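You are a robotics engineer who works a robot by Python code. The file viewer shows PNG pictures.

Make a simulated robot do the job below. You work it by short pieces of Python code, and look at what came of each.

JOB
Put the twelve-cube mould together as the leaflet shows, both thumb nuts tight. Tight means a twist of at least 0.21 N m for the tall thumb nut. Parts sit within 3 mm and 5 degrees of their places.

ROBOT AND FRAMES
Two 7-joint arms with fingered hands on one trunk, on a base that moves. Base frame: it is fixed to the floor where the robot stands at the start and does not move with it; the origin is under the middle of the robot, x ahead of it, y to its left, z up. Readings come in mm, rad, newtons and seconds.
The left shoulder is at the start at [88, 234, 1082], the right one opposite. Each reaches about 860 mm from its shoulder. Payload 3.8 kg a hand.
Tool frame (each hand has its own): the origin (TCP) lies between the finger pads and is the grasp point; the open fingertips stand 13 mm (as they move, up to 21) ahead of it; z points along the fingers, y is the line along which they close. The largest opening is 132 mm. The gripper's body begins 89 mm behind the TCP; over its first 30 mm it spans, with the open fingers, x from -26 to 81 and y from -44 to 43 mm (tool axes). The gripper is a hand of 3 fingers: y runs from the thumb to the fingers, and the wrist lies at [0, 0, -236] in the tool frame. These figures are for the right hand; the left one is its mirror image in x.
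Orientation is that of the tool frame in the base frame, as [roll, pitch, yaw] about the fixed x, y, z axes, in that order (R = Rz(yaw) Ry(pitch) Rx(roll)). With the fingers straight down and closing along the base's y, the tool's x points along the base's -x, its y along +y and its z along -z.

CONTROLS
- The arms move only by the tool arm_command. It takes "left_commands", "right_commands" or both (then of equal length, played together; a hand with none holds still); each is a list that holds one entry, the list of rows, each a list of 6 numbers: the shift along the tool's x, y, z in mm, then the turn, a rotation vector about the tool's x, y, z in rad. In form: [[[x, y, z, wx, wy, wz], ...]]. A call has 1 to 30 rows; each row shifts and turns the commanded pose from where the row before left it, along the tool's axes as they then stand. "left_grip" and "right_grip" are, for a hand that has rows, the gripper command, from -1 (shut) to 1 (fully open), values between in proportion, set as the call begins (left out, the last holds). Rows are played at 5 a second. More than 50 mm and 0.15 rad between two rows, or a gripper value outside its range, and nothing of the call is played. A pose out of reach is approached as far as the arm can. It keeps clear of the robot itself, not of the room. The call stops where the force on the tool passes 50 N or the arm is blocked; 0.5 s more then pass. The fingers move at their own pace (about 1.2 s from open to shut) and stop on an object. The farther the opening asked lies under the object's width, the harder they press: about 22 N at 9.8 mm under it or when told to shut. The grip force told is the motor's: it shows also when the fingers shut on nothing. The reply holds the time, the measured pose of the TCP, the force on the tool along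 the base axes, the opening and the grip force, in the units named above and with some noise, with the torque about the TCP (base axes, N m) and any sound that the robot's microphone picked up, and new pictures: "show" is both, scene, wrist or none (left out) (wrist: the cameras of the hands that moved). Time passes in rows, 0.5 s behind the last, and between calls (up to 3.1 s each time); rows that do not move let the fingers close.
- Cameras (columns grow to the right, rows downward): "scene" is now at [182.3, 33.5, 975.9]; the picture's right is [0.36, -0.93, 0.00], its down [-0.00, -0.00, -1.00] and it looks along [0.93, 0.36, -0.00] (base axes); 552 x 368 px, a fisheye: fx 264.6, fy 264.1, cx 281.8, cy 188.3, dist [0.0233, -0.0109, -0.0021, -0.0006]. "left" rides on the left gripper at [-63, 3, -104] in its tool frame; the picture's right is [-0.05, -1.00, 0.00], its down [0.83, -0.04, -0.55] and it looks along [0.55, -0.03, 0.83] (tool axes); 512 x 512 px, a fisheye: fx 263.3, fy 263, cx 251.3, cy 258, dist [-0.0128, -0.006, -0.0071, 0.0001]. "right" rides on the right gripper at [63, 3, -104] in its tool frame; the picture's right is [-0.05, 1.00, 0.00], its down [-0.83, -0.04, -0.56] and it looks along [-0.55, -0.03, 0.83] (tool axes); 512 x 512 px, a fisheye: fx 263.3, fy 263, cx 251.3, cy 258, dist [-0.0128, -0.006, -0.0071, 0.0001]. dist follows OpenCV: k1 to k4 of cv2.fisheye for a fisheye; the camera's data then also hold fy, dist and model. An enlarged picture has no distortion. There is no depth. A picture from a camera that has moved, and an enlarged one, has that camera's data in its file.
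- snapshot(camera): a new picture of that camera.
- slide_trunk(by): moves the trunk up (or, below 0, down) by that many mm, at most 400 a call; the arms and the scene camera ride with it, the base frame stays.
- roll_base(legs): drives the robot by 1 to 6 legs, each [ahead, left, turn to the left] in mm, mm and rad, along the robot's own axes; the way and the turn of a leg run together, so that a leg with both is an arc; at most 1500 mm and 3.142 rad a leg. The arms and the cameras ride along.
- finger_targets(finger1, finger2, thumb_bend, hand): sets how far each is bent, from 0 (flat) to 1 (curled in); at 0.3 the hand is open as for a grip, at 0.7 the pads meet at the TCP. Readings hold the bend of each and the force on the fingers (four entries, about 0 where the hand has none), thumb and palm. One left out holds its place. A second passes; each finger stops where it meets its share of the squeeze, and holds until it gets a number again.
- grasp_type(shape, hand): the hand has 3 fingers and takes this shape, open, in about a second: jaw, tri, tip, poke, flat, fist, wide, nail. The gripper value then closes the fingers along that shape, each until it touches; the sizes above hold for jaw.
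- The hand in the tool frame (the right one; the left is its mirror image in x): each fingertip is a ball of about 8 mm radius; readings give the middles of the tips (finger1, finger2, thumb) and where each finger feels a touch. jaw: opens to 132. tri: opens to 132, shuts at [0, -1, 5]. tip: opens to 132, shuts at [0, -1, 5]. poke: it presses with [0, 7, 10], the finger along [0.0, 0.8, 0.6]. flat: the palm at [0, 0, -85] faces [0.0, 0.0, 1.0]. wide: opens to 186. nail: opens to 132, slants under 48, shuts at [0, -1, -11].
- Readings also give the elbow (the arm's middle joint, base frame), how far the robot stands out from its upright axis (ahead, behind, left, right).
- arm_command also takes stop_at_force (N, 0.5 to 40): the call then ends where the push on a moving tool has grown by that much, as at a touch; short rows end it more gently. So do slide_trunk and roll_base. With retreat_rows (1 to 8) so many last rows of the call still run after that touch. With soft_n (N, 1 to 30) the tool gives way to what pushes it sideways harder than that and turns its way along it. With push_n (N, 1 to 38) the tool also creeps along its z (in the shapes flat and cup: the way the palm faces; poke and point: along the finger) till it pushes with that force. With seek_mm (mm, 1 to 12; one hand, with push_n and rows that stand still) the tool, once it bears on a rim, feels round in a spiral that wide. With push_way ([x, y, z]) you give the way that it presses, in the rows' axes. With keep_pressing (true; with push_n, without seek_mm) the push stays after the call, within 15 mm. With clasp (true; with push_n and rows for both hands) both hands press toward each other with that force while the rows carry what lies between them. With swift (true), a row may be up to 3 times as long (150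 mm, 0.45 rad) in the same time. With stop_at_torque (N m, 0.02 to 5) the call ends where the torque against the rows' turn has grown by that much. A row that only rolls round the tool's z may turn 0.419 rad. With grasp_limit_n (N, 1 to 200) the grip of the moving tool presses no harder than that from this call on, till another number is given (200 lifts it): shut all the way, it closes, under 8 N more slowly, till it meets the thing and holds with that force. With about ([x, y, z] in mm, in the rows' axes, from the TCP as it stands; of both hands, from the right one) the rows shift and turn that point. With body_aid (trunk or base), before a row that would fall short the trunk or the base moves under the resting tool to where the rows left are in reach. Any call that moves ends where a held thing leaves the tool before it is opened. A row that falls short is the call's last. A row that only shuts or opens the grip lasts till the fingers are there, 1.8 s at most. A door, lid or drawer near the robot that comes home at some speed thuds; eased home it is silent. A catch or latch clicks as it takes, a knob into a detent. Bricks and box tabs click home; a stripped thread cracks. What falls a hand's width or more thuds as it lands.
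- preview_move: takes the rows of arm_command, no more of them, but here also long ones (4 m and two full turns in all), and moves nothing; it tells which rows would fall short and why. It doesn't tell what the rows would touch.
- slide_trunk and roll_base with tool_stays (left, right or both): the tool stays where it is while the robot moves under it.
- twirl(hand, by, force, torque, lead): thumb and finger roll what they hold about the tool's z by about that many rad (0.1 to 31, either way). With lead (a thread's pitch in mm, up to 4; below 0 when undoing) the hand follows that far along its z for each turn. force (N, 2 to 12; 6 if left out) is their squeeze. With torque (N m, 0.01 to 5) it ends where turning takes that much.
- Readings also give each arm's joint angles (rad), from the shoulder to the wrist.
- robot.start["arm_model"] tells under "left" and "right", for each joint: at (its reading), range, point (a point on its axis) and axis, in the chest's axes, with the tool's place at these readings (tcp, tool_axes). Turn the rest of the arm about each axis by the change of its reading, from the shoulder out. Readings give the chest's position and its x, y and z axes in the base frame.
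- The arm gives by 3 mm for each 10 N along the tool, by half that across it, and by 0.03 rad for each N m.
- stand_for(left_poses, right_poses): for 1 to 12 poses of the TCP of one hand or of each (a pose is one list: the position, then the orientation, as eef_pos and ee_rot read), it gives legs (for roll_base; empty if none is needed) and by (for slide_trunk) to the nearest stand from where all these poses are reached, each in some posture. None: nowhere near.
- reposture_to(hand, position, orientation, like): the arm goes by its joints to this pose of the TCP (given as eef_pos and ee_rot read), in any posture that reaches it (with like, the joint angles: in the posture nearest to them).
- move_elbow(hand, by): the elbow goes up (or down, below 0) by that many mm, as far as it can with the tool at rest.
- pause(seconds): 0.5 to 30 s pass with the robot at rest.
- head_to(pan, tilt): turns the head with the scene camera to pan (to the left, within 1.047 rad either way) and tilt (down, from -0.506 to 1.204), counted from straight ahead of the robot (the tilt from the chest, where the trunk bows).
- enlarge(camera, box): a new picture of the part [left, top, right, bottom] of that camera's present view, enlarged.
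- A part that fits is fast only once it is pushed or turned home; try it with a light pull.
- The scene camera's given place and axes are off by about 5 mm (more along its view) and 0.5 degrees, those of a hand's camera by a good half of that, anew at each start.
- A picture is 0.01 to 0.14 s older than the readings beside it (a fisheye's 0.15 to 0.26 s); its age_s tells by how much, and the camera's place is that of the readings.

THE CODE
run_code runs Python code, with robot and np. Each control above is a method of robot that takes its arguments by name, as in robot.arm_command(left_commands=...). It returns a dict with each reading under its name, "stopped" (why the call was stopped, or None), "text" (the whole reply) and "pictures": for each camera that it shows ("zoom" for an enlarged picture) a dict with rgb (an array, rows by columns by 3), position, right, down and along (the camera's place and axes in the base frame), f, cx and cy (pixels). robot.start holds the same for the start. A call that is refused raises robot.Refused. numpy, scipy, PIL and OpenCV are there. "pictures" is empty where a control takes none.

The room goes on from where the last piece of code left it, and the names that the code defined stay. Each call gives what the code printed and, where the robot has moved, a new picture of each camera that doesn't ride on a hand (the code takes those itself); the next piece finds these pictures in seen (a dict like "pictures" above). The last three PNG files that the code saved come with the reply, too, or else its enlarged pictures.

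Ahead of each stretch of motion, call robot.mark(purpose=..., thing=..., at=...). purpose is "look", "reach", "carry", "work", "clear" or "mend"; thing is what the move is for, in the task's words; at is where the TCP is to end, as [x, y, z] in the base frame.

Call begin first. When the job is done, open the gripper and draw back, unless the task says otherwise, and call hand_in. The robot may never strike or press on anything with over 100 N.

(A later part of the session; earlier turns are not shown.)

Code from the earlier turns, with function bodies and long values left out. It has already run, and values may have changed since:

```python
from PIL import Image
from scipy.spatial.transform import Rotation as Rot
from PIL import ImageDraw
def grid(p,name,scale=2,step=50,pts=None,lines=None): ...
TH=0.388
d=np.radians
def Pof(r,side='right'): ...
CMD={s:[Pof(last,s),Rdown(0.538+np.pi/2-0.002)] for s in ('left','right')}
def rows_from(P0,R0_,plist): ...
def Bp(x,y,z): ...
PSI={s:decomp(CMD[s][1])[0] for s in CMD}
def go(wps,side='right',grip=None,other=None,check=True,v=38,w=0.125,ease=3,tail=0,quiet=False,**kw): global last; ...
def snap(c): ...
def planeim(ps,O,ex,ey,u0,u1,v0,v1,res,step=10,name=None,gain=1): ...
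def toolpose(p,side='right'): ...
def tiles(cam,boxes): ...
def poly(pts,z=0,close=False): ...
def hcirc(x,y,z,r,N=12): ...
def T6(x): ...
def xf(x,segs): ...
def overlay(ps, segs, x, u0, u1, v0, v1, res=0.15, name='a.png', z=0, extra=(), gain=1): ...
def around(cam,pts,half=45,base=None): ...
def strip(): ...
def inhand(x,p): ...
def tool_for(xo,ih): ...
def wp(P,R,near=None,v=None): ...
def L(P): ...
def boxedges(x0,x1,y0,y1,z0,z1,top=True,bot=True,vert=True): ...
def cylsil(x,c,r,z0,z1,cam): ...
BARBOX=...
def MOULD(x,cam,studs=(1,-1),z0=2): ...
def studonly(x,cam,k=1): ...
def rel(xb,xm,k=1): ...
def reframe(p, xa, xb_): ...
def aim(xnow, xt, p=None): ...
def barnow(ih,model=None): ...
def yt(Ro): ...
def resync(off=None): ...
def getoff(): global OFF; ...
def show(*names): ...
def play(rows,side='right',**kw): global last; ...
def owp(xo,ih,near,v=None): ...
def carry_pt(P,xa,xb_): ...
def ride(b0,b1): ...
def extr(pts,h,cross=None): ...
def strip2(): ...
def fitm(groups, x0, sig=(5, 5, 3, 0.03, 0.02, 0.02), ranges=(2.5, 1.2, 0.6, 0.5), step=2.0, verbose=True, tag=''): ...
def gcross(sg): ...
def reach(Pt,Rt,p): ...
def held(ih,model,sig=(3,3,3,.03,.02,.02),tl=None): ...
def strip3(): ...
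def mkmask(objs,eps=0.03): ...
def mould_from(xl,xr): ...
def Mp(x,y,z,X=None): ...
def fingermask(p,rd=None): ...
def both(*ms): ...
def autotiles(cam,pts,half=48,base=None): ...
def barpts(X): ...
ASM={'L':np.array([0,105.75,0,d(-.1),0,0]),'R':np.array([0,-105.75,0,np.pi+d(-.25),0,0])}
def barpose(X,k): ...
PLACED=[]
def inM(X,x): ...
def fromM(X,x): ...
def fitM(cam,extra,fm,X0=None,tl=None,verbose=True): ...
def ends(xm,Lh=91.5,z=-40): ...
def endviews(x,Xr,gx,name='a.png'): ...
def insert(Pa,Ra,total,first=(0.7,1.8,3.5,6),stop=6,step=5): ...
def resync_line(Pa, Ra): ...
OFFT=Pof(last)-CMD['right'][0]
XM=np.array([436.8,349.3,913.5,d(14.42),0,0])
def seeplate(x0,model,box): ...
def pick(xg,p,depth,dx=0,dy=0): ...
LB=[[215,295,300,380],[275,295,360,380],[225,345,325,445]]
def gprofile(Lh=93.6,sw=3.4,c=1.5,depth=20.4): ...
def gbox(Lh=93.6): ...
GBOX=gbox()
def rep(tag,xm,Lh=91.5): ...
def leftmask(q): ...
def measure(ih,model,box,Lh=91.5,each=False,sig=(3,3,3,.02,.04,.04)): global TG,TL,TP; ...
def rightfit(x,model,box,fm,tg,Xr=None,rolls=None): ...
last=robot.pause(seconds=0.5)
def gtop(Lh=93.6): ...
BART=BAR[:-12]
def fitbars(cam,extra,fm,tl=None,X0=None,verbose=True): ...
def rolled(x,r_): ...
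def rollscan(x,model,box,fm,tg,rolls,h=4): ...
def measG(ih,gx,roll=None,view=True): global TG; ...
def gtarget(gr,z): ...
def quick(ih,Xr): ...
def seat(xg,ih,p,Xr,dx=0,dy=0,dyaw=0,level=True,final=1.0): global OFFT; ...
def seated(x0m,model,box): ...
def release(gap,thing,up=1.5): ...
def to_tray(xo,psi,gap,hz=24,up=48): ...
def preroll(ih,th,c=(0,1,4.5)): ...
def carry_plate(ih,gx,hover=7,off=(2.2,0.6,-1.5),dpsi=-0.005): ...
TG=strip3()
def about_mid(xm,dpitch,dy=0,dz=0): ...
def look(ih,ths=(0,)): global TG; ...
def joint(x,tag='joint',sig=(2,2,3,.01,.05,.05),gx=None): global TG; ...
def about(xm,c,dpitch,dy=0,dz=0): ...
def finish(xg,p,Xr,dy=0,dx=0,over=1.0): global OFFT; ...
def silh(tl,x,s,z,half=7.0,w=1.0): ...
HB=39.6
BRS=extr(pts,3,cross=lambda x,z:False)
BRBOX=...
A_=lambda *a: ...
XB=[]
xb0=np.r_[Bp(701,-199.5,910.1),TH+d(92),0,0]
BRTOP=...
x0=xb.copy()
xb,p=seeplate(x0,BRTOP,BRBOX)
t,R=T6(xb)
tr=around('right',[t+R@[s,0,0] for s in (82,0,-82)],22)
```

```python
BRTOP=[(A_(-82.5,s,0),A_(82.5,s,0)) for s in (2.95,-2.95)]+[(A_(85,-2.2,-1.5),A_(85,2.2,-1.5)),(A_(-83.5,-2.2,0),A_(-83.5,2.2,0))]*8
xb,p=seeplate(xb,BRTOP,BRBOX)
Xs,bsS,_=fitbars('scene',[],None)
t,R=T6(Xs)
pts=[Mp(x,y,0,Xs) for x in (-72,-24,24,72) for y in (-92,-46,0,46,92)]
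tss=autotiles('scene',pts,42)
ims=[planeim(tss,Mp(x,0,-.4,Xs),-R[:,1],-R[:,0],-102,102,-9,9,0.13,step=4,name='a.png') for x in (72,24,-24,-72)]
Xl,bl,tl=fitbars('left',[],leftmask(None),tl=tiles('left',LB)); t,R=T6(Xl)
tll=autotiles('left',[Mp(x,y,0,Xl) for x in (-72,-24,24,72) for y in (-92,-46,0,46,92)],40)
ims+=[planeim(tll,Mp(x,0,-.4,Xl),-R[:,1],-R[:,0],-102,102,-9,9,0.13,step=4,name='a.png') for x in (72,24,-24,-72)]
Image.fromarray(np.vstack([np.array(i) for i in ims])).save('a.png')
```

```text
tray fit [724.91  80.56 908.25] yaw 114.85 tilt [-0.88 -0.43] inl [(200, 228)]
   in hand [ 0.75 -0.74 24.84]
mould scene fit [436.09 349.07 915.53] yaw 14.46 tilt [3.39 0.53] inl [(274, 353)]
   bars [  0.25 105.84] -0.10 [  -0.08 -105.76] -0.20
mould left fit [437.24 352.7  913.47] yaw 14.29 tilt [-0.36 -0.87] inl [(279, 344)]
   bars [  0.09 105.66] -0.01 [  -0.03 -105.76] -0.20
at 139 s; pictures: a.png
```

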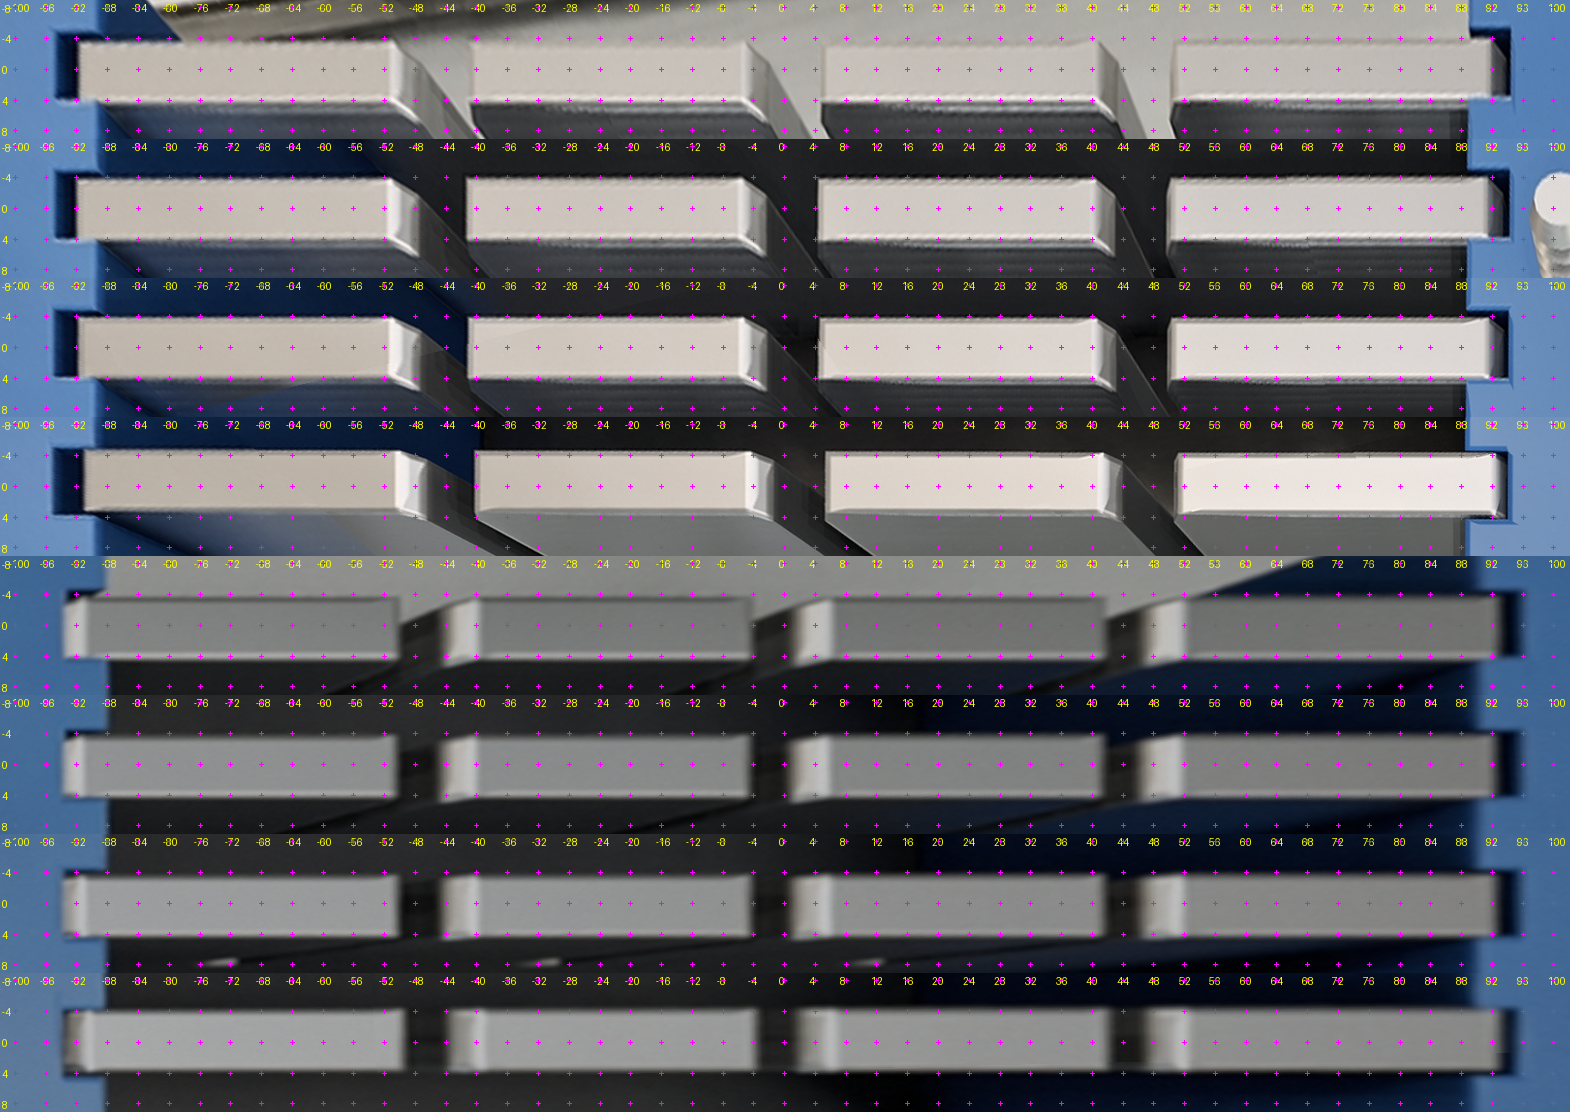

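```python
pick(xb,p,2.8,dy=0.3)
p=snap('right'); P,R=toolpose(p)
xb1=fitm([(strip3(),BRTOP,fingermask(p))],xb,sig=(2,2,2,.02,.004,.004),ranges=(3,2,1,.6),tag='gripped'); ih=inhand(xb1,p); print(ih[0],yt(ih[1]@np.diag([1,-1,-1])))
grid(p,'a.png',lines=xf(xb1,BRTOP))
```

```text
rows 4
right t 139.8 stop None P [724.4  80.4 905.9] dP [ 1.53 -0.43 -2.57] psi 24.42 tilt [-2.16 -4.92] F [-0.3, -0.1, 0.1] T [0.02, 0.02, 0.02] gap 20.1 gf 0.0
   ff [0.0, 0.1, 0.0, 0.0, 0.1, 0.0] tips [[12.9, 17.6, 5.7], [-12.2, 17.4, 4.8], [0.2, -17.8, 3.9]] q [1.332, 1.126, -1.199, 1.517, 1.541, -1.459, 0.784] trunk [-477.0, 5.0]
   > right joints allow a turn about the tool's z of: [2.094, -3.665]
right t 141.1 stop None P [724.6  80.6 905.6] dP [ 1.73 -0.23 -2.87] psi 24.42 tilt [-2.16 -4.92] F [0.0, 1.1, -0.1] T [-0.04, -0.04, 0.01] gap 3.2 gf 22.0
   ff [7.8, 7.7, 0.1, 0.1, 15.0, 0.0] tips [[11.7, 7.5, 5.2], [-11.8, 8.0, 5.1], [0.0, -9.7, 3.5]] q [1.332, 1.126, -1.199, 1.517, 1.541, -1.459, 0.784] trunk [-477.0, 5.0]
   > right_touch: [[12.2, 1.8, 5.1], [-10.9, 1.7, 4.8], [0.0, -4.2, 2.8]]
   > right joints allow a turn about the tool's z of: [2.094, -3.665]
gripped fit [723.23  80.81 908.66] yaw 114.26 tilt [-1.6  -0.75] inl [(205, 219)]
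[ 1.14 -1.84 -3.48] [0. 0. 0.]
at 141 s; pictures: scene, a.png
```

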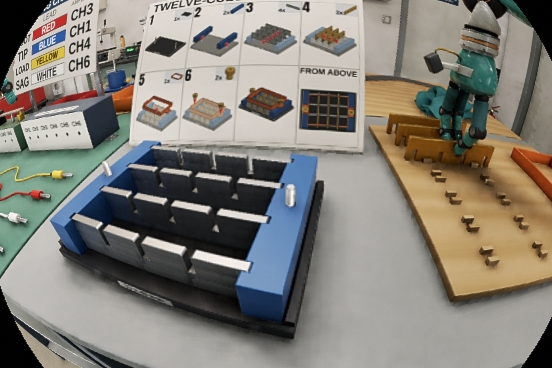

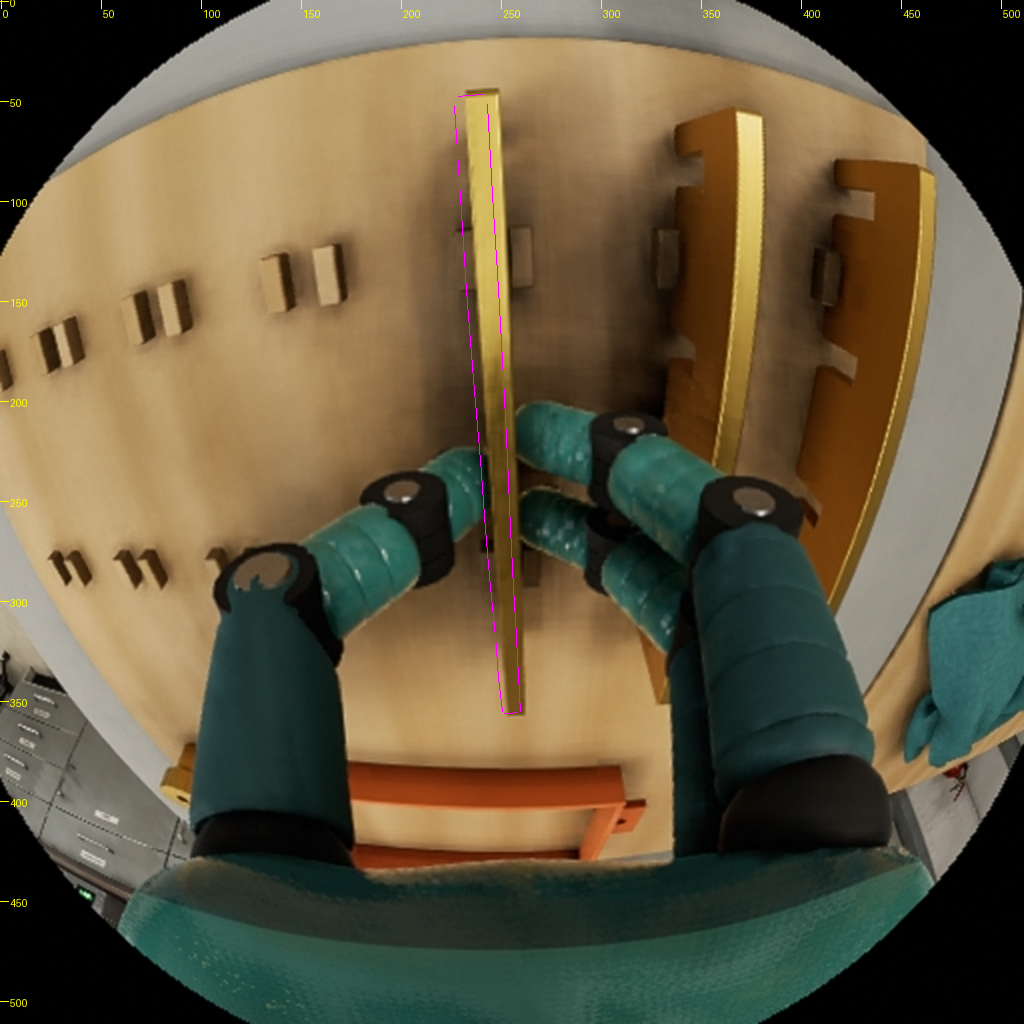

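```python
def carry_brass(ih,gy,hover=7,off=(1.8,0.4,-1.5),dpsi=0.003):
    P0=CMD['right'][0]; ps=PSI['right']
    Pt,Rt=tool_for(fromM(XM,[0,gy,HB+hover,d(180)]),ih); Pt=Pt-np.array(off); w=wp(Pt,Rt); zt=XM[2]+32+HB+ih[0][2]
    m2=Mp(8,min(gy-25,-35),0); m2[2]=zt
    m1=np.r_[Bp(615,-40,0)[:2],zt+2]
    up=P0+[0,0,16]; a=P0*.9+m1*.1; a[2]=zt-25
    if gy<-20: m2=Mp(8,-85,0); m2[2]=zt
    wps=[(up,ps,None,11),(a,ps,None,22),(m1,ps+(w[1]-ps)*.5,w[2]*.6),(m2,w[1]+dpsi-.05,w[2]),(Pt+[0,0,13],w[1]+dpsi,w[2],20),(Pt,w[1]+dpsi,w[2],8)]
    print(w)
    return go(wps,v=38,ease=2,tail=2)
ih0=(np.array([1.0,-1.2,-3.3]),ih[1])
ihp=preroll(ih0,0.05,c=(0,-1.2,4.5))
robot.mark(purpose='carry',thing='first brass plate',at=L(Mp(0,46,2)))
r=carry_brass(ihp,46)
p=snap('right'); grid(p,'a.png'); grid(snap('left'),'b.png')
```

```text
(array([424.27, 394.65, 958.36]), np.float64(1.8243311419405719), array([0.05, 0.01]))
rows 27
right t 146.6 stop None P [426.3 394.3 955.7] dP [ 2.03 -0.35 -2.66] psi 104.47 tilt [50.17 16.05] F [0.3, 0.3, -3.5] T [0.01, -0.01, 0.01] gap 3.2 gf 22.3
   ff [9.5, 9.6, 0.0, 0.1, 19.1, 0.0] tips [[11.7, 7.5, 5.2], [-11.8, 8.0, 5.1], [0.6, -9.1, 2.9]] q [1.696, 0.255, -1.232, 1.37, 1.515, -1.553, 0.161] trunk [-477.0, 5.0]
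   > right_touch: [[12.7, 2.4, 3.5], [-11.9, 2.0, 4.6], [0.2, -4.1, 2.3]]
   > right joints allow a turn about the tool's z of: [2.793, -3.142]
at 147 s; pictures: scene, a.png, b.png
```

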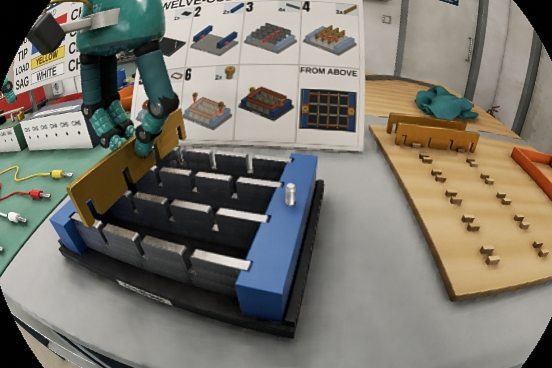

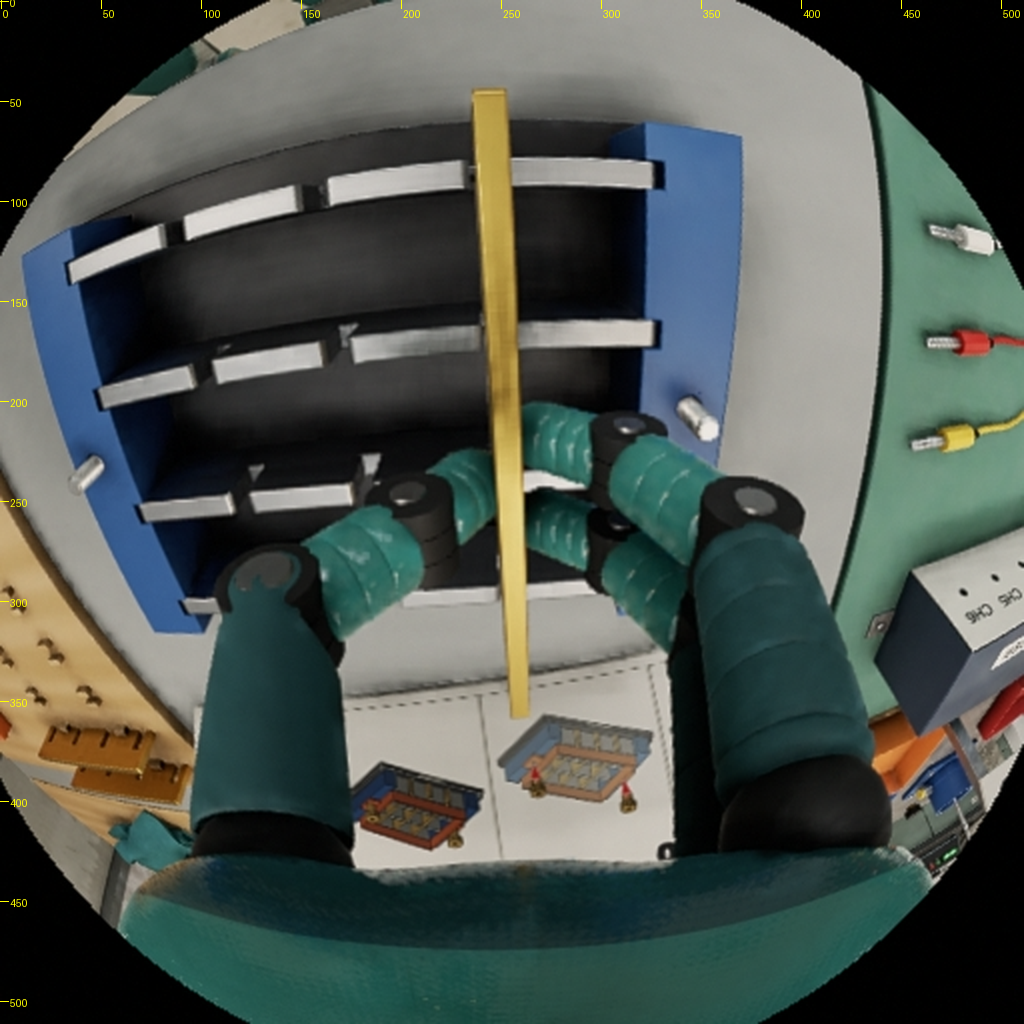

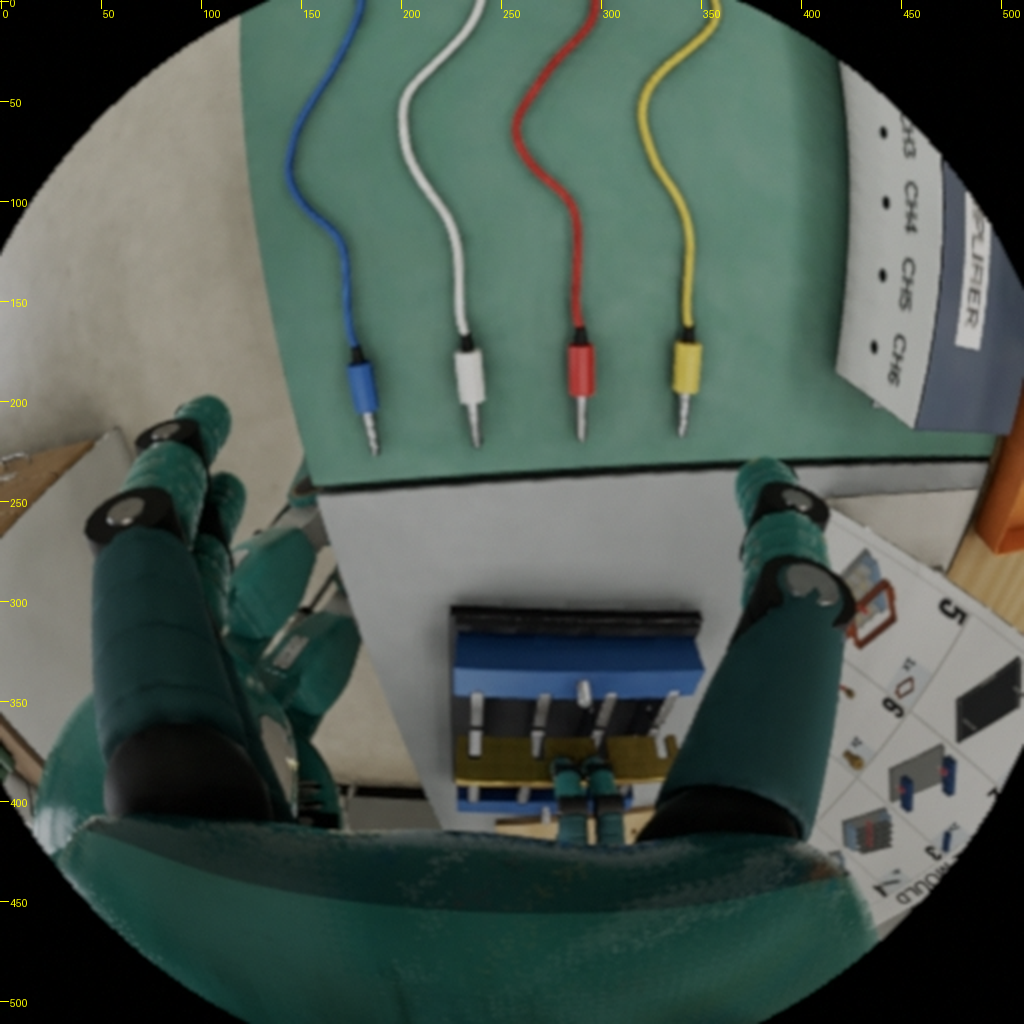

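```python
GOFF={72:(-0.1,-0.05),24:(0,0.6),-24:(0,0.45),-72:(0.45,-0.35)}
def greytops(goff=None):
    goff=goff or GOFF; S=[]
    for gx,(ox,oy) in goff.items():
        for a,b in ((-91.9,-50.85),(-40.75,-5.05),(5.05,40.75),(50.85,91.9)):
            for s in (3.9,-3.9): S.append((A_(gx+ox+s,oy+a+1,-.38),A_(gx+ox+s,oy+b-1,-.38)))
            for e in (a,b): S+=[(A_(gx+ox-3,oy+e,-.38),A_(gx+ox+3,oy+e,-.38))]
    return S
GBOX2=[[a,b,c,d_,e-.4 if e>-39 else e,f-.4] for a,b,c,d_,e,f in GBOX]
PLB=[]   # brass plates placed
def occl(X): return [(barpose(X,1),BARBOX),(barpose(X,-1),BARBOX)]+[(fromM(X,x),GBOX2) for x,b in PLACED]+[(fromM(X,x),BRBOX) for x in PLB]
def regM(cam,extra,fm,X0=None,verbose=True):
    X0=XM if X0 is None else X0
    if cam=='left': tl=tiles('left',LB); fm=both(fm,leftmask(None))
    else: tl=autotiles(cam,[Mp(x,y,0,X0) for y in (0,46,-46,100,-100) for x in (-50,50,0,-85,85)],46)
    mk=both(mkmask(extra+occl(X0)),fm); B_=xf(ASM['L'],BART)+xf(ASM['R'],BART)
    X=fitm([(tl,B_,mk)],X0,ranges=(4,2.5,1.5),sig=(4,4,3,.01,.004,.004),step=4,verbose=False)
    X=fitm([(tl,B_,mk),(tl,greytops(),mk)],X,ranges=(1.2,.8,.7),sig=(2,2,2,.01,.006,.006),step=4,tag='mould '+cam,verbose=verbose)
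    return X,tl
def repB(tag,xm):
    t,R=T6(xm); print('   %s:'%tag,xm[:3],'yaw %.2f'%(np.degrees(xm[3])%360-180),'tilt',xm[4:]*1000,'bottom near/far',t+R@[72,0,-HB],t+R@[-72,0,-HB])
def measB(ih,view=True):
    global TG,TS,TL
    p=snap('right'); P,R=toolpose(p); x=np.r_[P+R@ih[0],yt(R@ih[1])]; fm=fingermask(p); TG=strip3()
    x=fitm([(TG,BRTOP,fm)],x,sig=(3,3,2,.02,.006,.002),ranges=(4,2.5,1.2,.8,.6),tag='top')
    Xr,_=regM('right',[(x,BRBOX)],fm); repB('right',inM(Xr,x))
    t,R_=T6(x)
    Xs,_=regM('scene',[(x,BRBOX)],fm); TS=[reframe(q,Xs,Xr) for q in autotiles('scene',[t+R_@[s,0,-20] for s in (70,25,-40,-80,85)],36)]
    Xl,tl=regM('left',[(x,BRBOX)],fm); TL=[reframe(q,Xl,Xr) for q in tl]; lm=leftmask(None)
    for rg in ((4,2.5,1.5),(1.2,.8,.7)):
        mk=both(mkmask([(x,BRBOX)]+occl(Xr)),fm)
        x=fitm([(TG,BRTOP,fm),(TS,BRS,mk),(TL,BRS,both(mk,lm))],x,sig=(2,2,3,.01,.05,.05),ranges=rg,verbose=rg[0]<2)
    repB('joint',inM(Xr,x))
    if view:
        xm=inM(Xr,x); t,R_=T6(x); ims=[]
        for T_,s in ((TS,-3),(TL,3)):
            sg=1 if (R_.T@(T_[0]['position']-t))[1]>0 else -1
            a=planeim(T_,t+R_@[0,3*sg,0],-R_[:,0],-R_[:,2],-95,95,-8,55,0.125); im=Image.fromarray(a); dd=ImageDraw.Draw(im)
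            for A,B in BRS:
                if A[1]>0: dd.line([((-A[0]+95)/.125,(8-A[2])/.125),((-B[0]+95)/.125,(8-B[2])/.125)],fill=(255,0,255))
            ims.append(np.array(im))
        Image.fromarray(np.vstack(ims)).save('a.png')
    return x,inhand(x,p),p,Xr
xb,ih,p,Xr=measB(ihp)
print(ih[0],ih[1])
```

```text
top fit [426.85 394.79 960.93] yaw -165.72 tilt [-0.01  3.94] inl [(157, 219)]
mould right fit [437.47 349.95 913.55] yaw 14.07 tilt [-6.5  11.07] inl [(126, 213), (164, 280)]
   right: [ 0.01 45.91 47.55] yaw 0.21 tilt [ 4.56 -8.49] bottom near/far [-71.65  45.83   7.33] [72.34 46.36  8.56]
mould scene fit [436.04 349.05 915.57] yaw 14.55 tilt [4.44 1.37] inl [(178, 222), (262, 354)]
mould left fit [436.82 353.18 913.69] yaw 14.43 tilt [0.64 0.32] inl [(108, 150), (99, 173)]
 fit [426.37 394.69 961.5 ] yaw -165.91 tilt [-15.1    5.97] inl [(101, 225), (320, 375), (187, 305)]
   joint: [-0.49 45.93 48.11] yaw 0.02 tilt [-9.59 -2.86] bottom near/far [-72.38  45.52   8.31] [71.62 45.57  8.72]
[ 0.76 -0.41 -4.62] [[ 1.    0.01 -0.01]
 [ 0.01 -1.    0.07]
 [-0.01 -0.07 -1.  ]]
at 147 s; pictures: a.png
```

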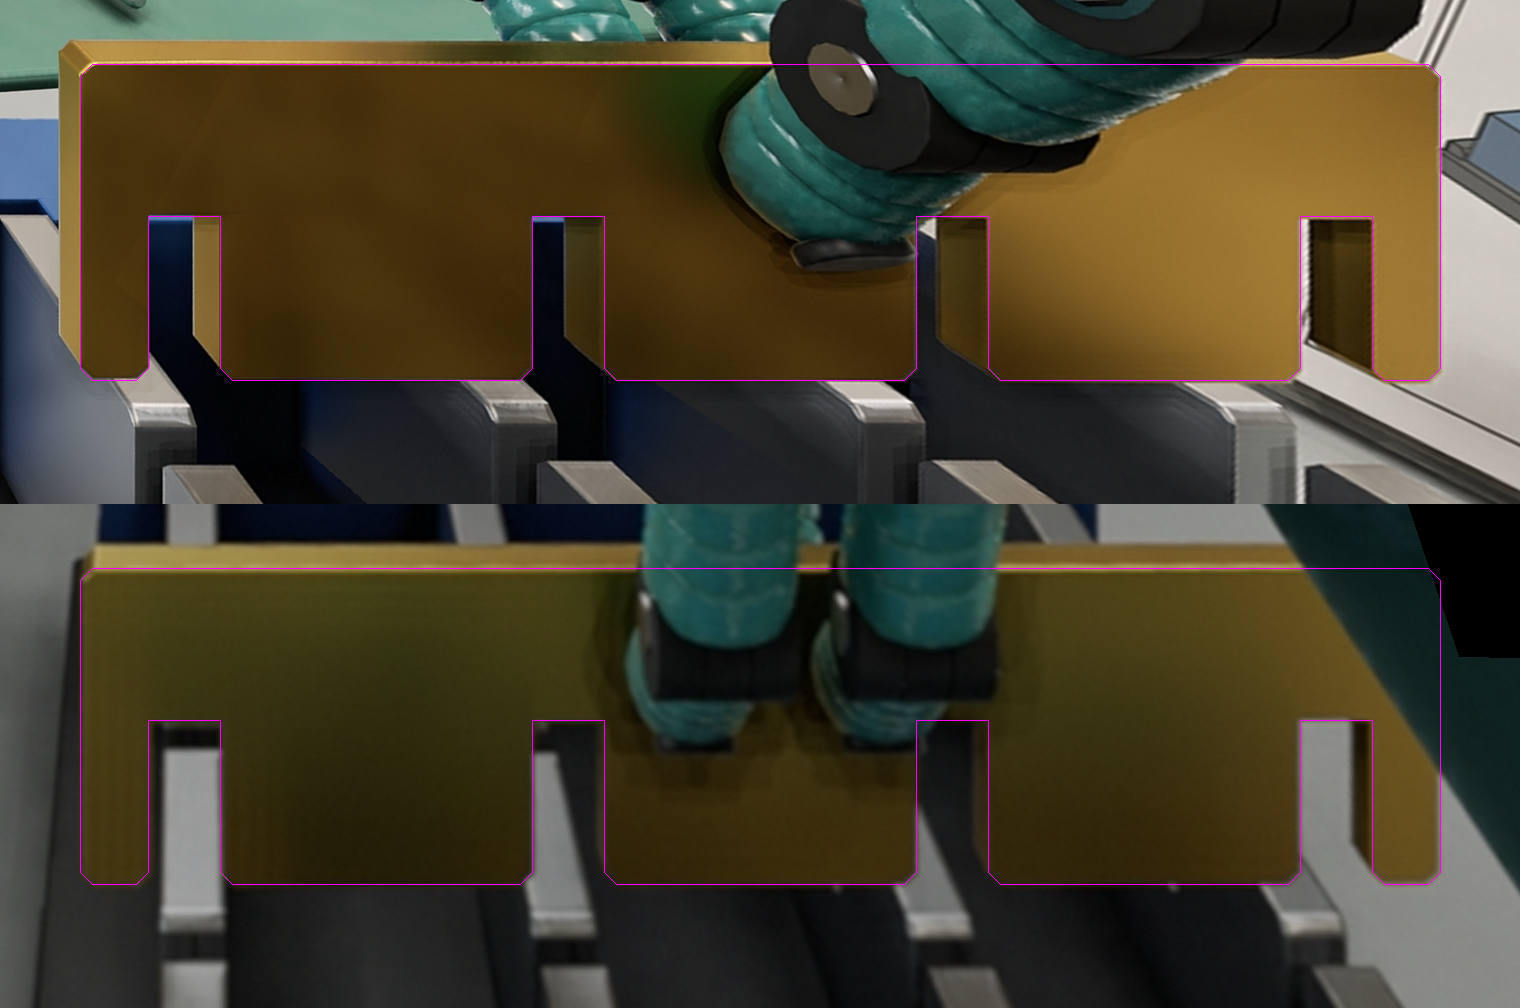

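```python
def lowerB(xb,ih,p,Xr,gy,dx=0.1,to=14.5,k=1.0):
    xm=inM(Xr,xb); xt=np.array([dx,gy,xm[2]-2,d(180),0,0]); xt[:2]=xm[:2]+(xt[:2]-xm[:2])*k
    Pa,Ra=aim(xb,fromM(Xr,xt),p); getoff(); tot=xm[2]-2-to; print('shift',Pa-CMD['right'][0])
    zs=np.array([3,6,9.5,14,19,23,26,29,tot]); zs=list(zs[zs<tot-1])+[tot]
    r=play(rows_from(*CMD['right'],[(Pa,Ra)]+[(Pa-[0,0,z],Ra) for z in zs])+[[0.]*6],stop_at_force=6)
    global OFFT
    if r['stopped']: resync_line(Pa,Ra)
    OFFT=Pof(last)-CMD['right'][0]
    return r
OFFT=Pof(last)-CMD['right'][0]
r=lowerB(xb,ih,p,Xr,45.95)
ih1=ih
xb,ih,p,Xr=measB(ih); print(ih[0]-ih1[0],(ih[1]-ih1[1])[2]*1000)
```

```text
shift [ 0.52  0.19 -2.  ]
right t 149.0 stop None P [427.3 395.1 924. ] dP [ 2.51  0.26 -0.75] psi 104.24 tilt [57.75 18.78] F [2.2, 0.0, -0.5] T [-0.02, 0.04, 0.01] gap 3.2 gf 22.3
   ff [9.8, 9.6, 0.0, 0.0, 20.1, 0.1] tips [[11.7, 7.5, 5.2], [-11.8, 8.0, 5.1], [0.6, -9.1, 2.9]] q [1.641, 0.244, -1.264, 1.368, 1.468, -1.504, 0.157] trunk [-477.0, 5.0]
   > right_touch: [[10.8, 2.0, 4.8], [-11.9, 1.4, 5.6], [0.1, -3.9, 2.6]]
   > right joints allow a turn about the tool's z of: [2.793, -3.142]
top fit [427.35 393.82 930.32] yaw -165.49 tilt [-7.09  9.38] inl [(175, 226)]
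mould right fit [437.19 348.8  913.79] yaw 14.29 tilt [4.75 4.62] inl [(53, 103), (81, 138)]
   right: [ 1.52 46.15 16.26] yaw 0.22 tilt [-10.3    7.54] bottom near/far [-70.77  45.47 -22.79] [ 73.22  46.01 -23.88]
mould scene fit [436.14 348.91 915.57] yaw 14.53 tilt [3.38 0.98] inl [(230, 293), (237, 351)]
mould left fit [436.35 354.17 914.39] yaw 14.50 tilt [2.43 0.43] inl [(91, 137), (77, 144)]
 fit [426.77 393.74 929.8 ] yaw -165.45 tilt [-9.18 27.04] inl [(101, 228), (189, 229), (153, 249)]
   joint: [ 0.94 46.22 15.75] yaw 0.25 tilt [-7.95 25.16] bottom near/far [-72.03  45.59 -22.02] [ 71.92  46.21 -25.65]
[ 0.09 -0.15 -1.7 ] [-17.75   2.3    0.12]
at 149 s; pictures: scene, a.png
```

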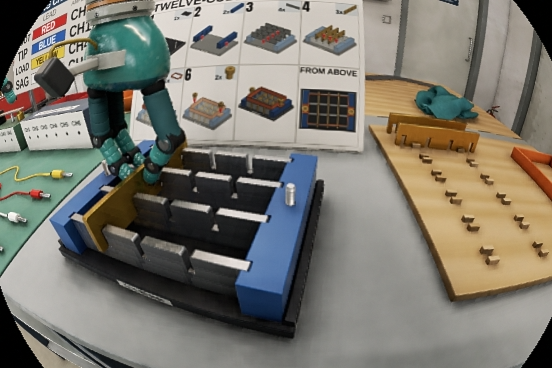

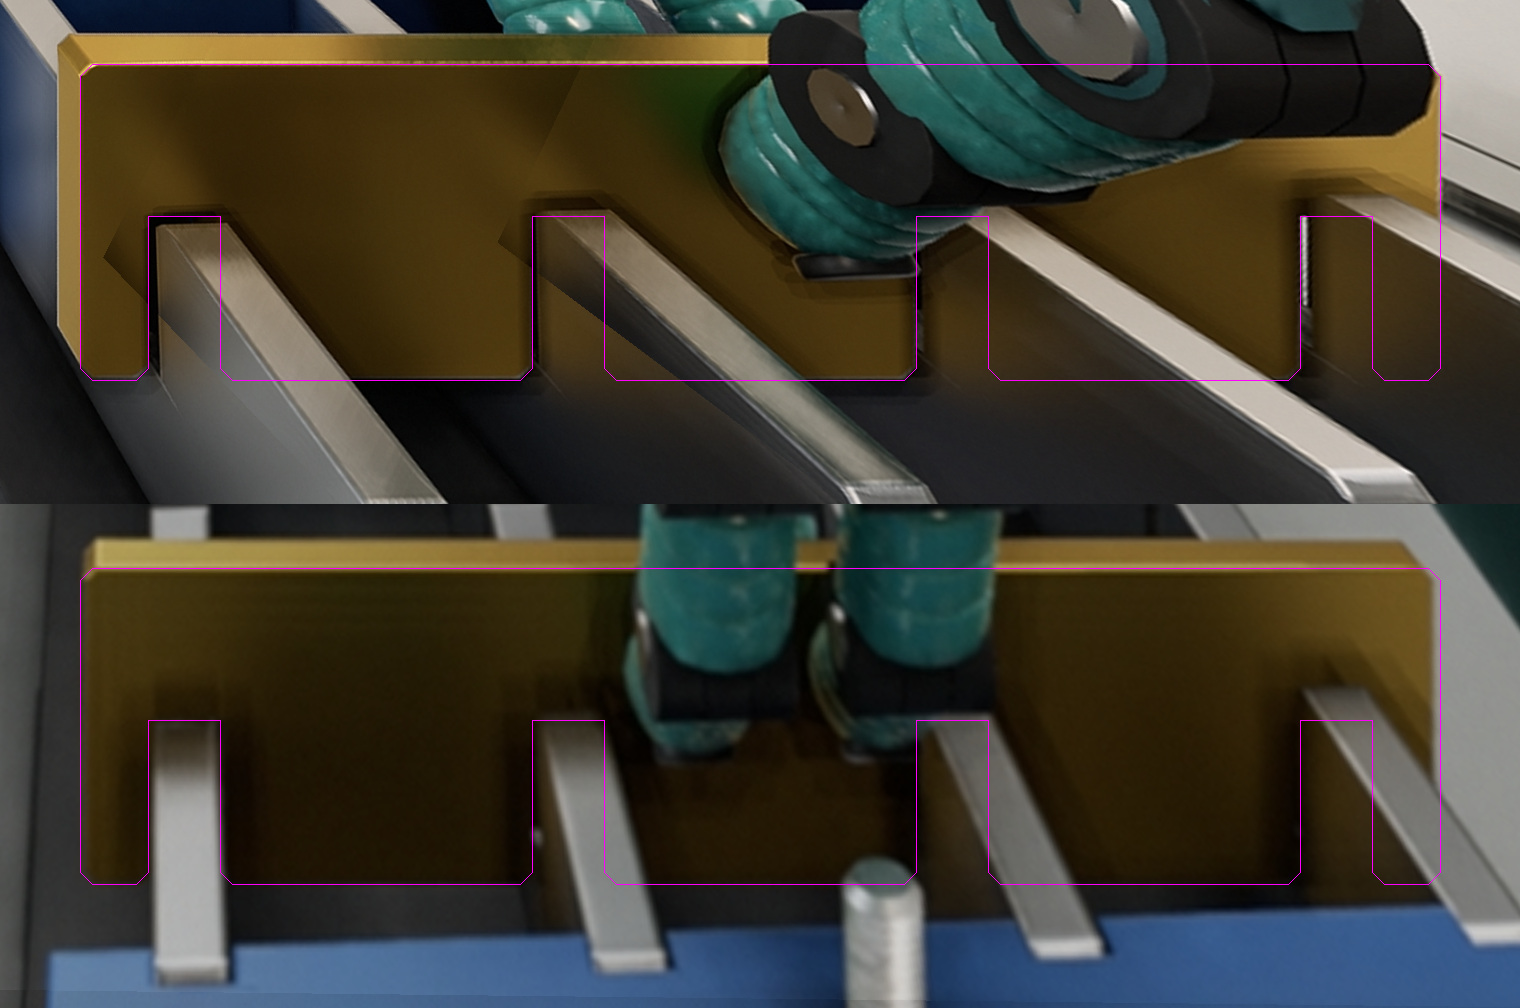

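```python
xm=inM(Xr,xb); t,R=T6(xm)
Rn=Rot.from_rotvec([0.004,-0.022,0]).as_matrix()@R
tn=np.array([0.95,46.1,xm[2]-2.0])
Pa,Ra=aim(xb,fromM(Xr,np.r_[tn,yt(Rn)]),p); print(Pa-CMD['right'][0])
P0,R0=CMD['right']; Rm=Rot.from_rotvec(Rot.from_matrix(Ra@R0.T).as_rotvec()*.6).as_matrix()@R0
play(rows_from(P0,R0,[(P0+(Pa-P0)*[.9,.9,.2],Rm),(Pa,Ra)])+[[0.]*6])
ih1=ih
xb,ih,p,Xr=measB(ih); print(ih[0]-ih1[0],(ih[1]-ih1[1])[2]*1000)
```

```text
[ 0.16 -0.04 -1.98]
right t 149.8 stop None P [426.8 394.2 920.5] dP [ 1.85 -0.6  -2.27] psi 104.56 tilt [68.01 -0.94] F [-1.0, -0.2, -2.0] T [0.01, 0.02, -0.02] gap 3.2 gf 22.0
   ff [9.8, 10.0, 0.1, 0.0, 19.6, 0.1] tips [[11.7, 7.5, 5.2], [-11.8, 8.0, 5.1], [0.6, -9.1, 2.9]] q [1.644, 0.248, -1.286, 1.389, 1.456, -1.484, 0.176] trunk [-477.0, 5.0]
   > right_touch: [[12.3, 2.5, 4.7], [-11.6, 2.4, 5.0], [-0.7, -3.9, 2.8]]
   > right joints allow a turn about the tool's z of: [2.793, -3.142]
top fit [426.2  394.31 927.69] yaw -165.41 tilt [0.55 6.2 ] inl [(160, 228)]
mould right fit [436.8  349.31 913.15] yaw 14.23 tilt [3.92 7.03] inl [(105, 145), (87, 153)]
   right: [ 0.7  46.31 14.29] yaw 0.36 tilt [-3.47  0.03] bottom near/far [-71.29  45.72 -25.31] [ 72.7   46.62 -25.31]
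mould scene fit [435.75 348.74 915.79] yaw 14.52 tilt [3.82 0.59] inl [(229, 290), (253, 351)]
mould left fit [436.42 353.14 913.34] yaw 14.45 tilt [0.76 0.5 ] inl [(72, 100), (71, 126)]
 fit [425.15 394.13 925.75] yaw -165.48 tilt [  2.12 -16.98] inl [(125, 228), (120, 212), (81, 234)]
   joint: [-0.34 46.38 12.35] yaw 0.29 tilt [ -7.65 -22.83] bottom near/far [-71.42  45.71 -28.88] [ 72.54  46.45 -25.6 ]
[ 0.08 -0.01  0.81] [23.77 -3.71 -0.05]
at 150 s; pictures: scene, a.png
```

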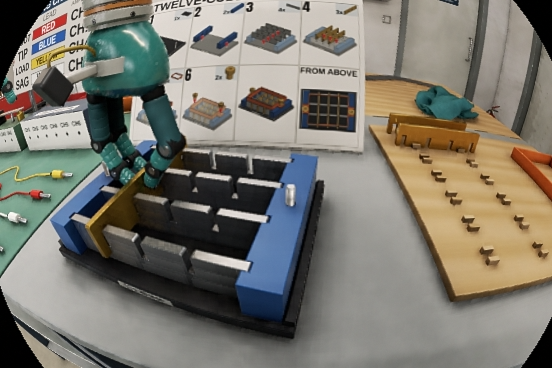

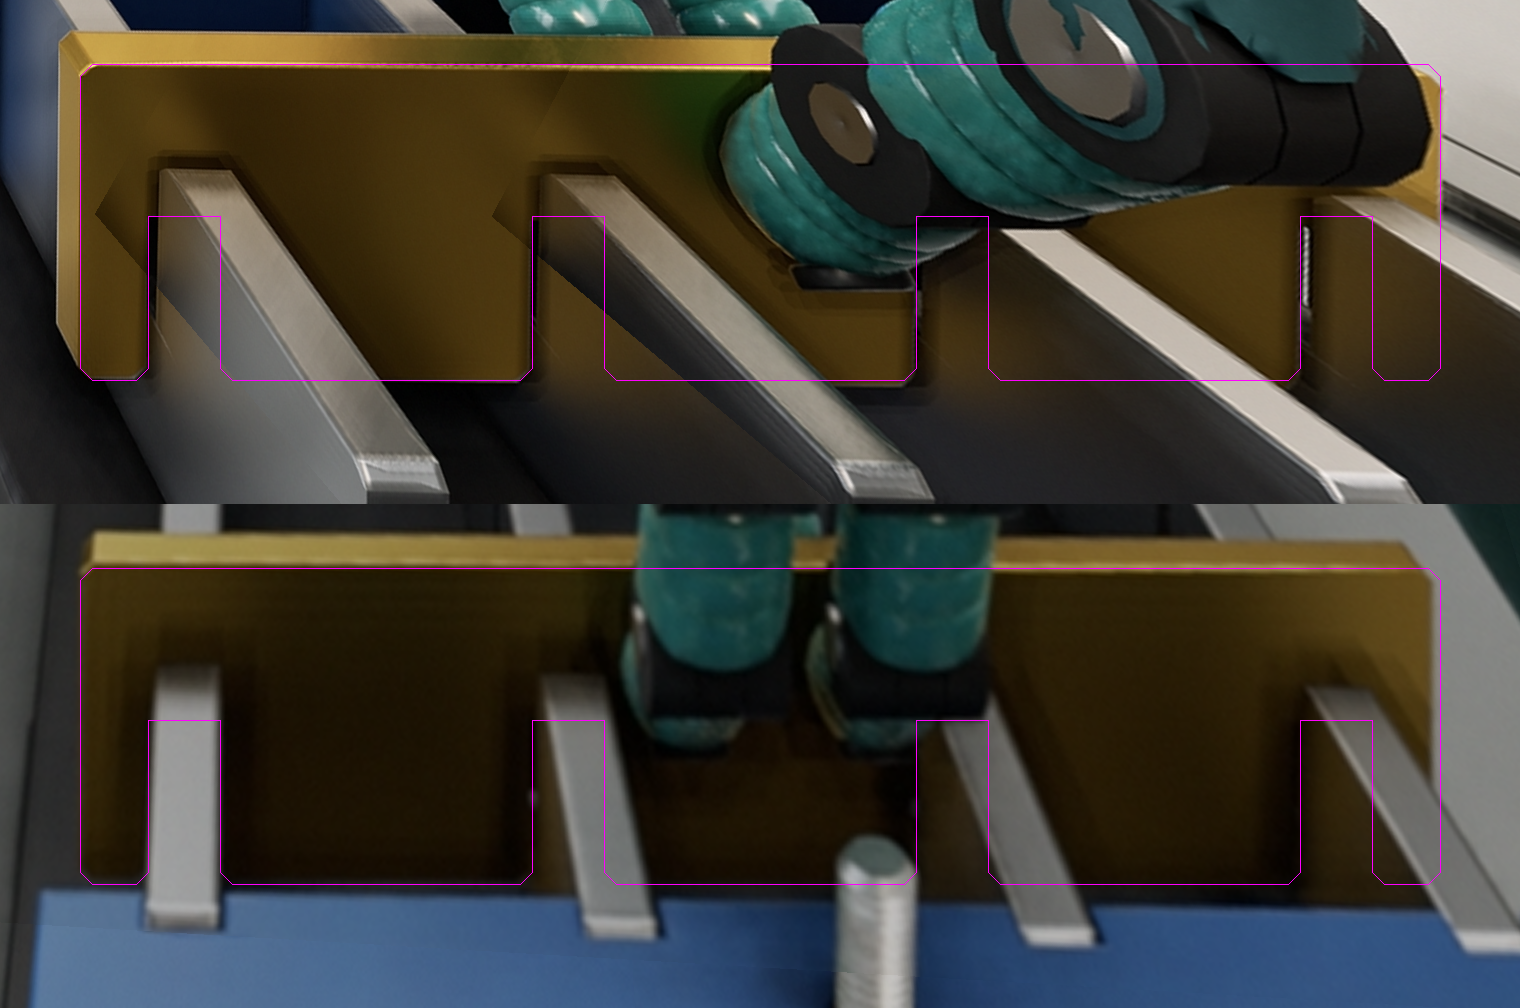

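```python
xm=inM(Xr,xb); t,R=T6(xm)
Rn=Rot.from_rotvec([0.0,0.015,0]).as_matrix()@R
tn=np.array([-0.1,46.2,xm[2]-2.0])
Pa,Ra=aim(xb,fromM(Xr,np.r_[tn,yt(Rn)]),p); print(Pa-CMD['right'][0]); getoff(); OFFT=Pof(last)-CMD['right'][0]
r=play(rows_from(*CMD['right'],[(Pa,Ra)]+[(Pa-[0,0,z],Ra) for z in (2.5,5,7,9,10.5,11.3)])+[[0.]*6],stop_at_force=6)
if r['stopped']: resync_line(Pa,Ra)
ih1=ih
xb,ih,p,Xr=measB(ih); print(ih[0]-ih1[0],(ih[1]-ih1[1])[2]*1000)
```

```text
[ 0.19 -0.13 -2.02]
right t 151.5 stop None P [426.2 393.9 907.3] dP [ 1.06 -0.77 -2.15] psi 104.55 tilt [63.81  7.25] F [-0.3, -0.9, -0.9] T [0.01, 0.01, 0.0] gap 3.2 gf 22.1
   ff [9.8, 10.6, 0.1, 0.1, 20.0, 0.0] tips [[11.7, 7.5, 5.2], [-11.8, 8.0, 5.1], [0.6, -9.1, 2.9]] q [1.623, 0.239, -1.295, 1.374, 1.447, -1.471, 0.164] trunk [-477.0, 5.0]
   > right_touch: [[11.4, 2.2, 3.6], [-12.5, 4.0, 3.7], [-0.3, -3.7, 2.2]]
   > right joints allow a turn about the tool's z of: [2.793, -3.142]
top fit [425.8  393.99 911.76] yaw -165.34 tilt [-1.39 -7.25] inl [(167, 228)]
mould right fit [436.95 349.46 913.  ] yaw 14.35 tilt [-1.52  6.09] inl [(51, 96), (58, 116)]
   right: [ 0.24 45.9  -1.23] yaw 0.30 tilt [ -3.18 -12.95] bottom near/far [-71.24  45.39 -41.76] [ 72.75  46.16 -39.9 ]
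mould scene fit [435.97 348.96 915.67] yaw 14.54 tilt [3.51 0.88] inl [(220, 289), (218, 378)]
mould left fit [436.42 353.71 914.3 ] yaw 14.43 tilt [ 2.   -0.08] inl [(110, 155), (92, 210)]
 fit [425.57 393.88 912.78] yaw -165.37 tilt [-1.88  2.79] inl [(135, 226), (146, 180), (108, 167)]
   joint: [-0.01 45.85 -0.22] yaw 0.28 tilt [-1.17 -3.11] bottom near/far [-71.88  45.45 -40.04] [ 72.11  46.15 -39.6 ]
[0.51 0.05 0.54] [-10.07   1.74  -0.06]
at 152 s; pictures: scene, a.png
```

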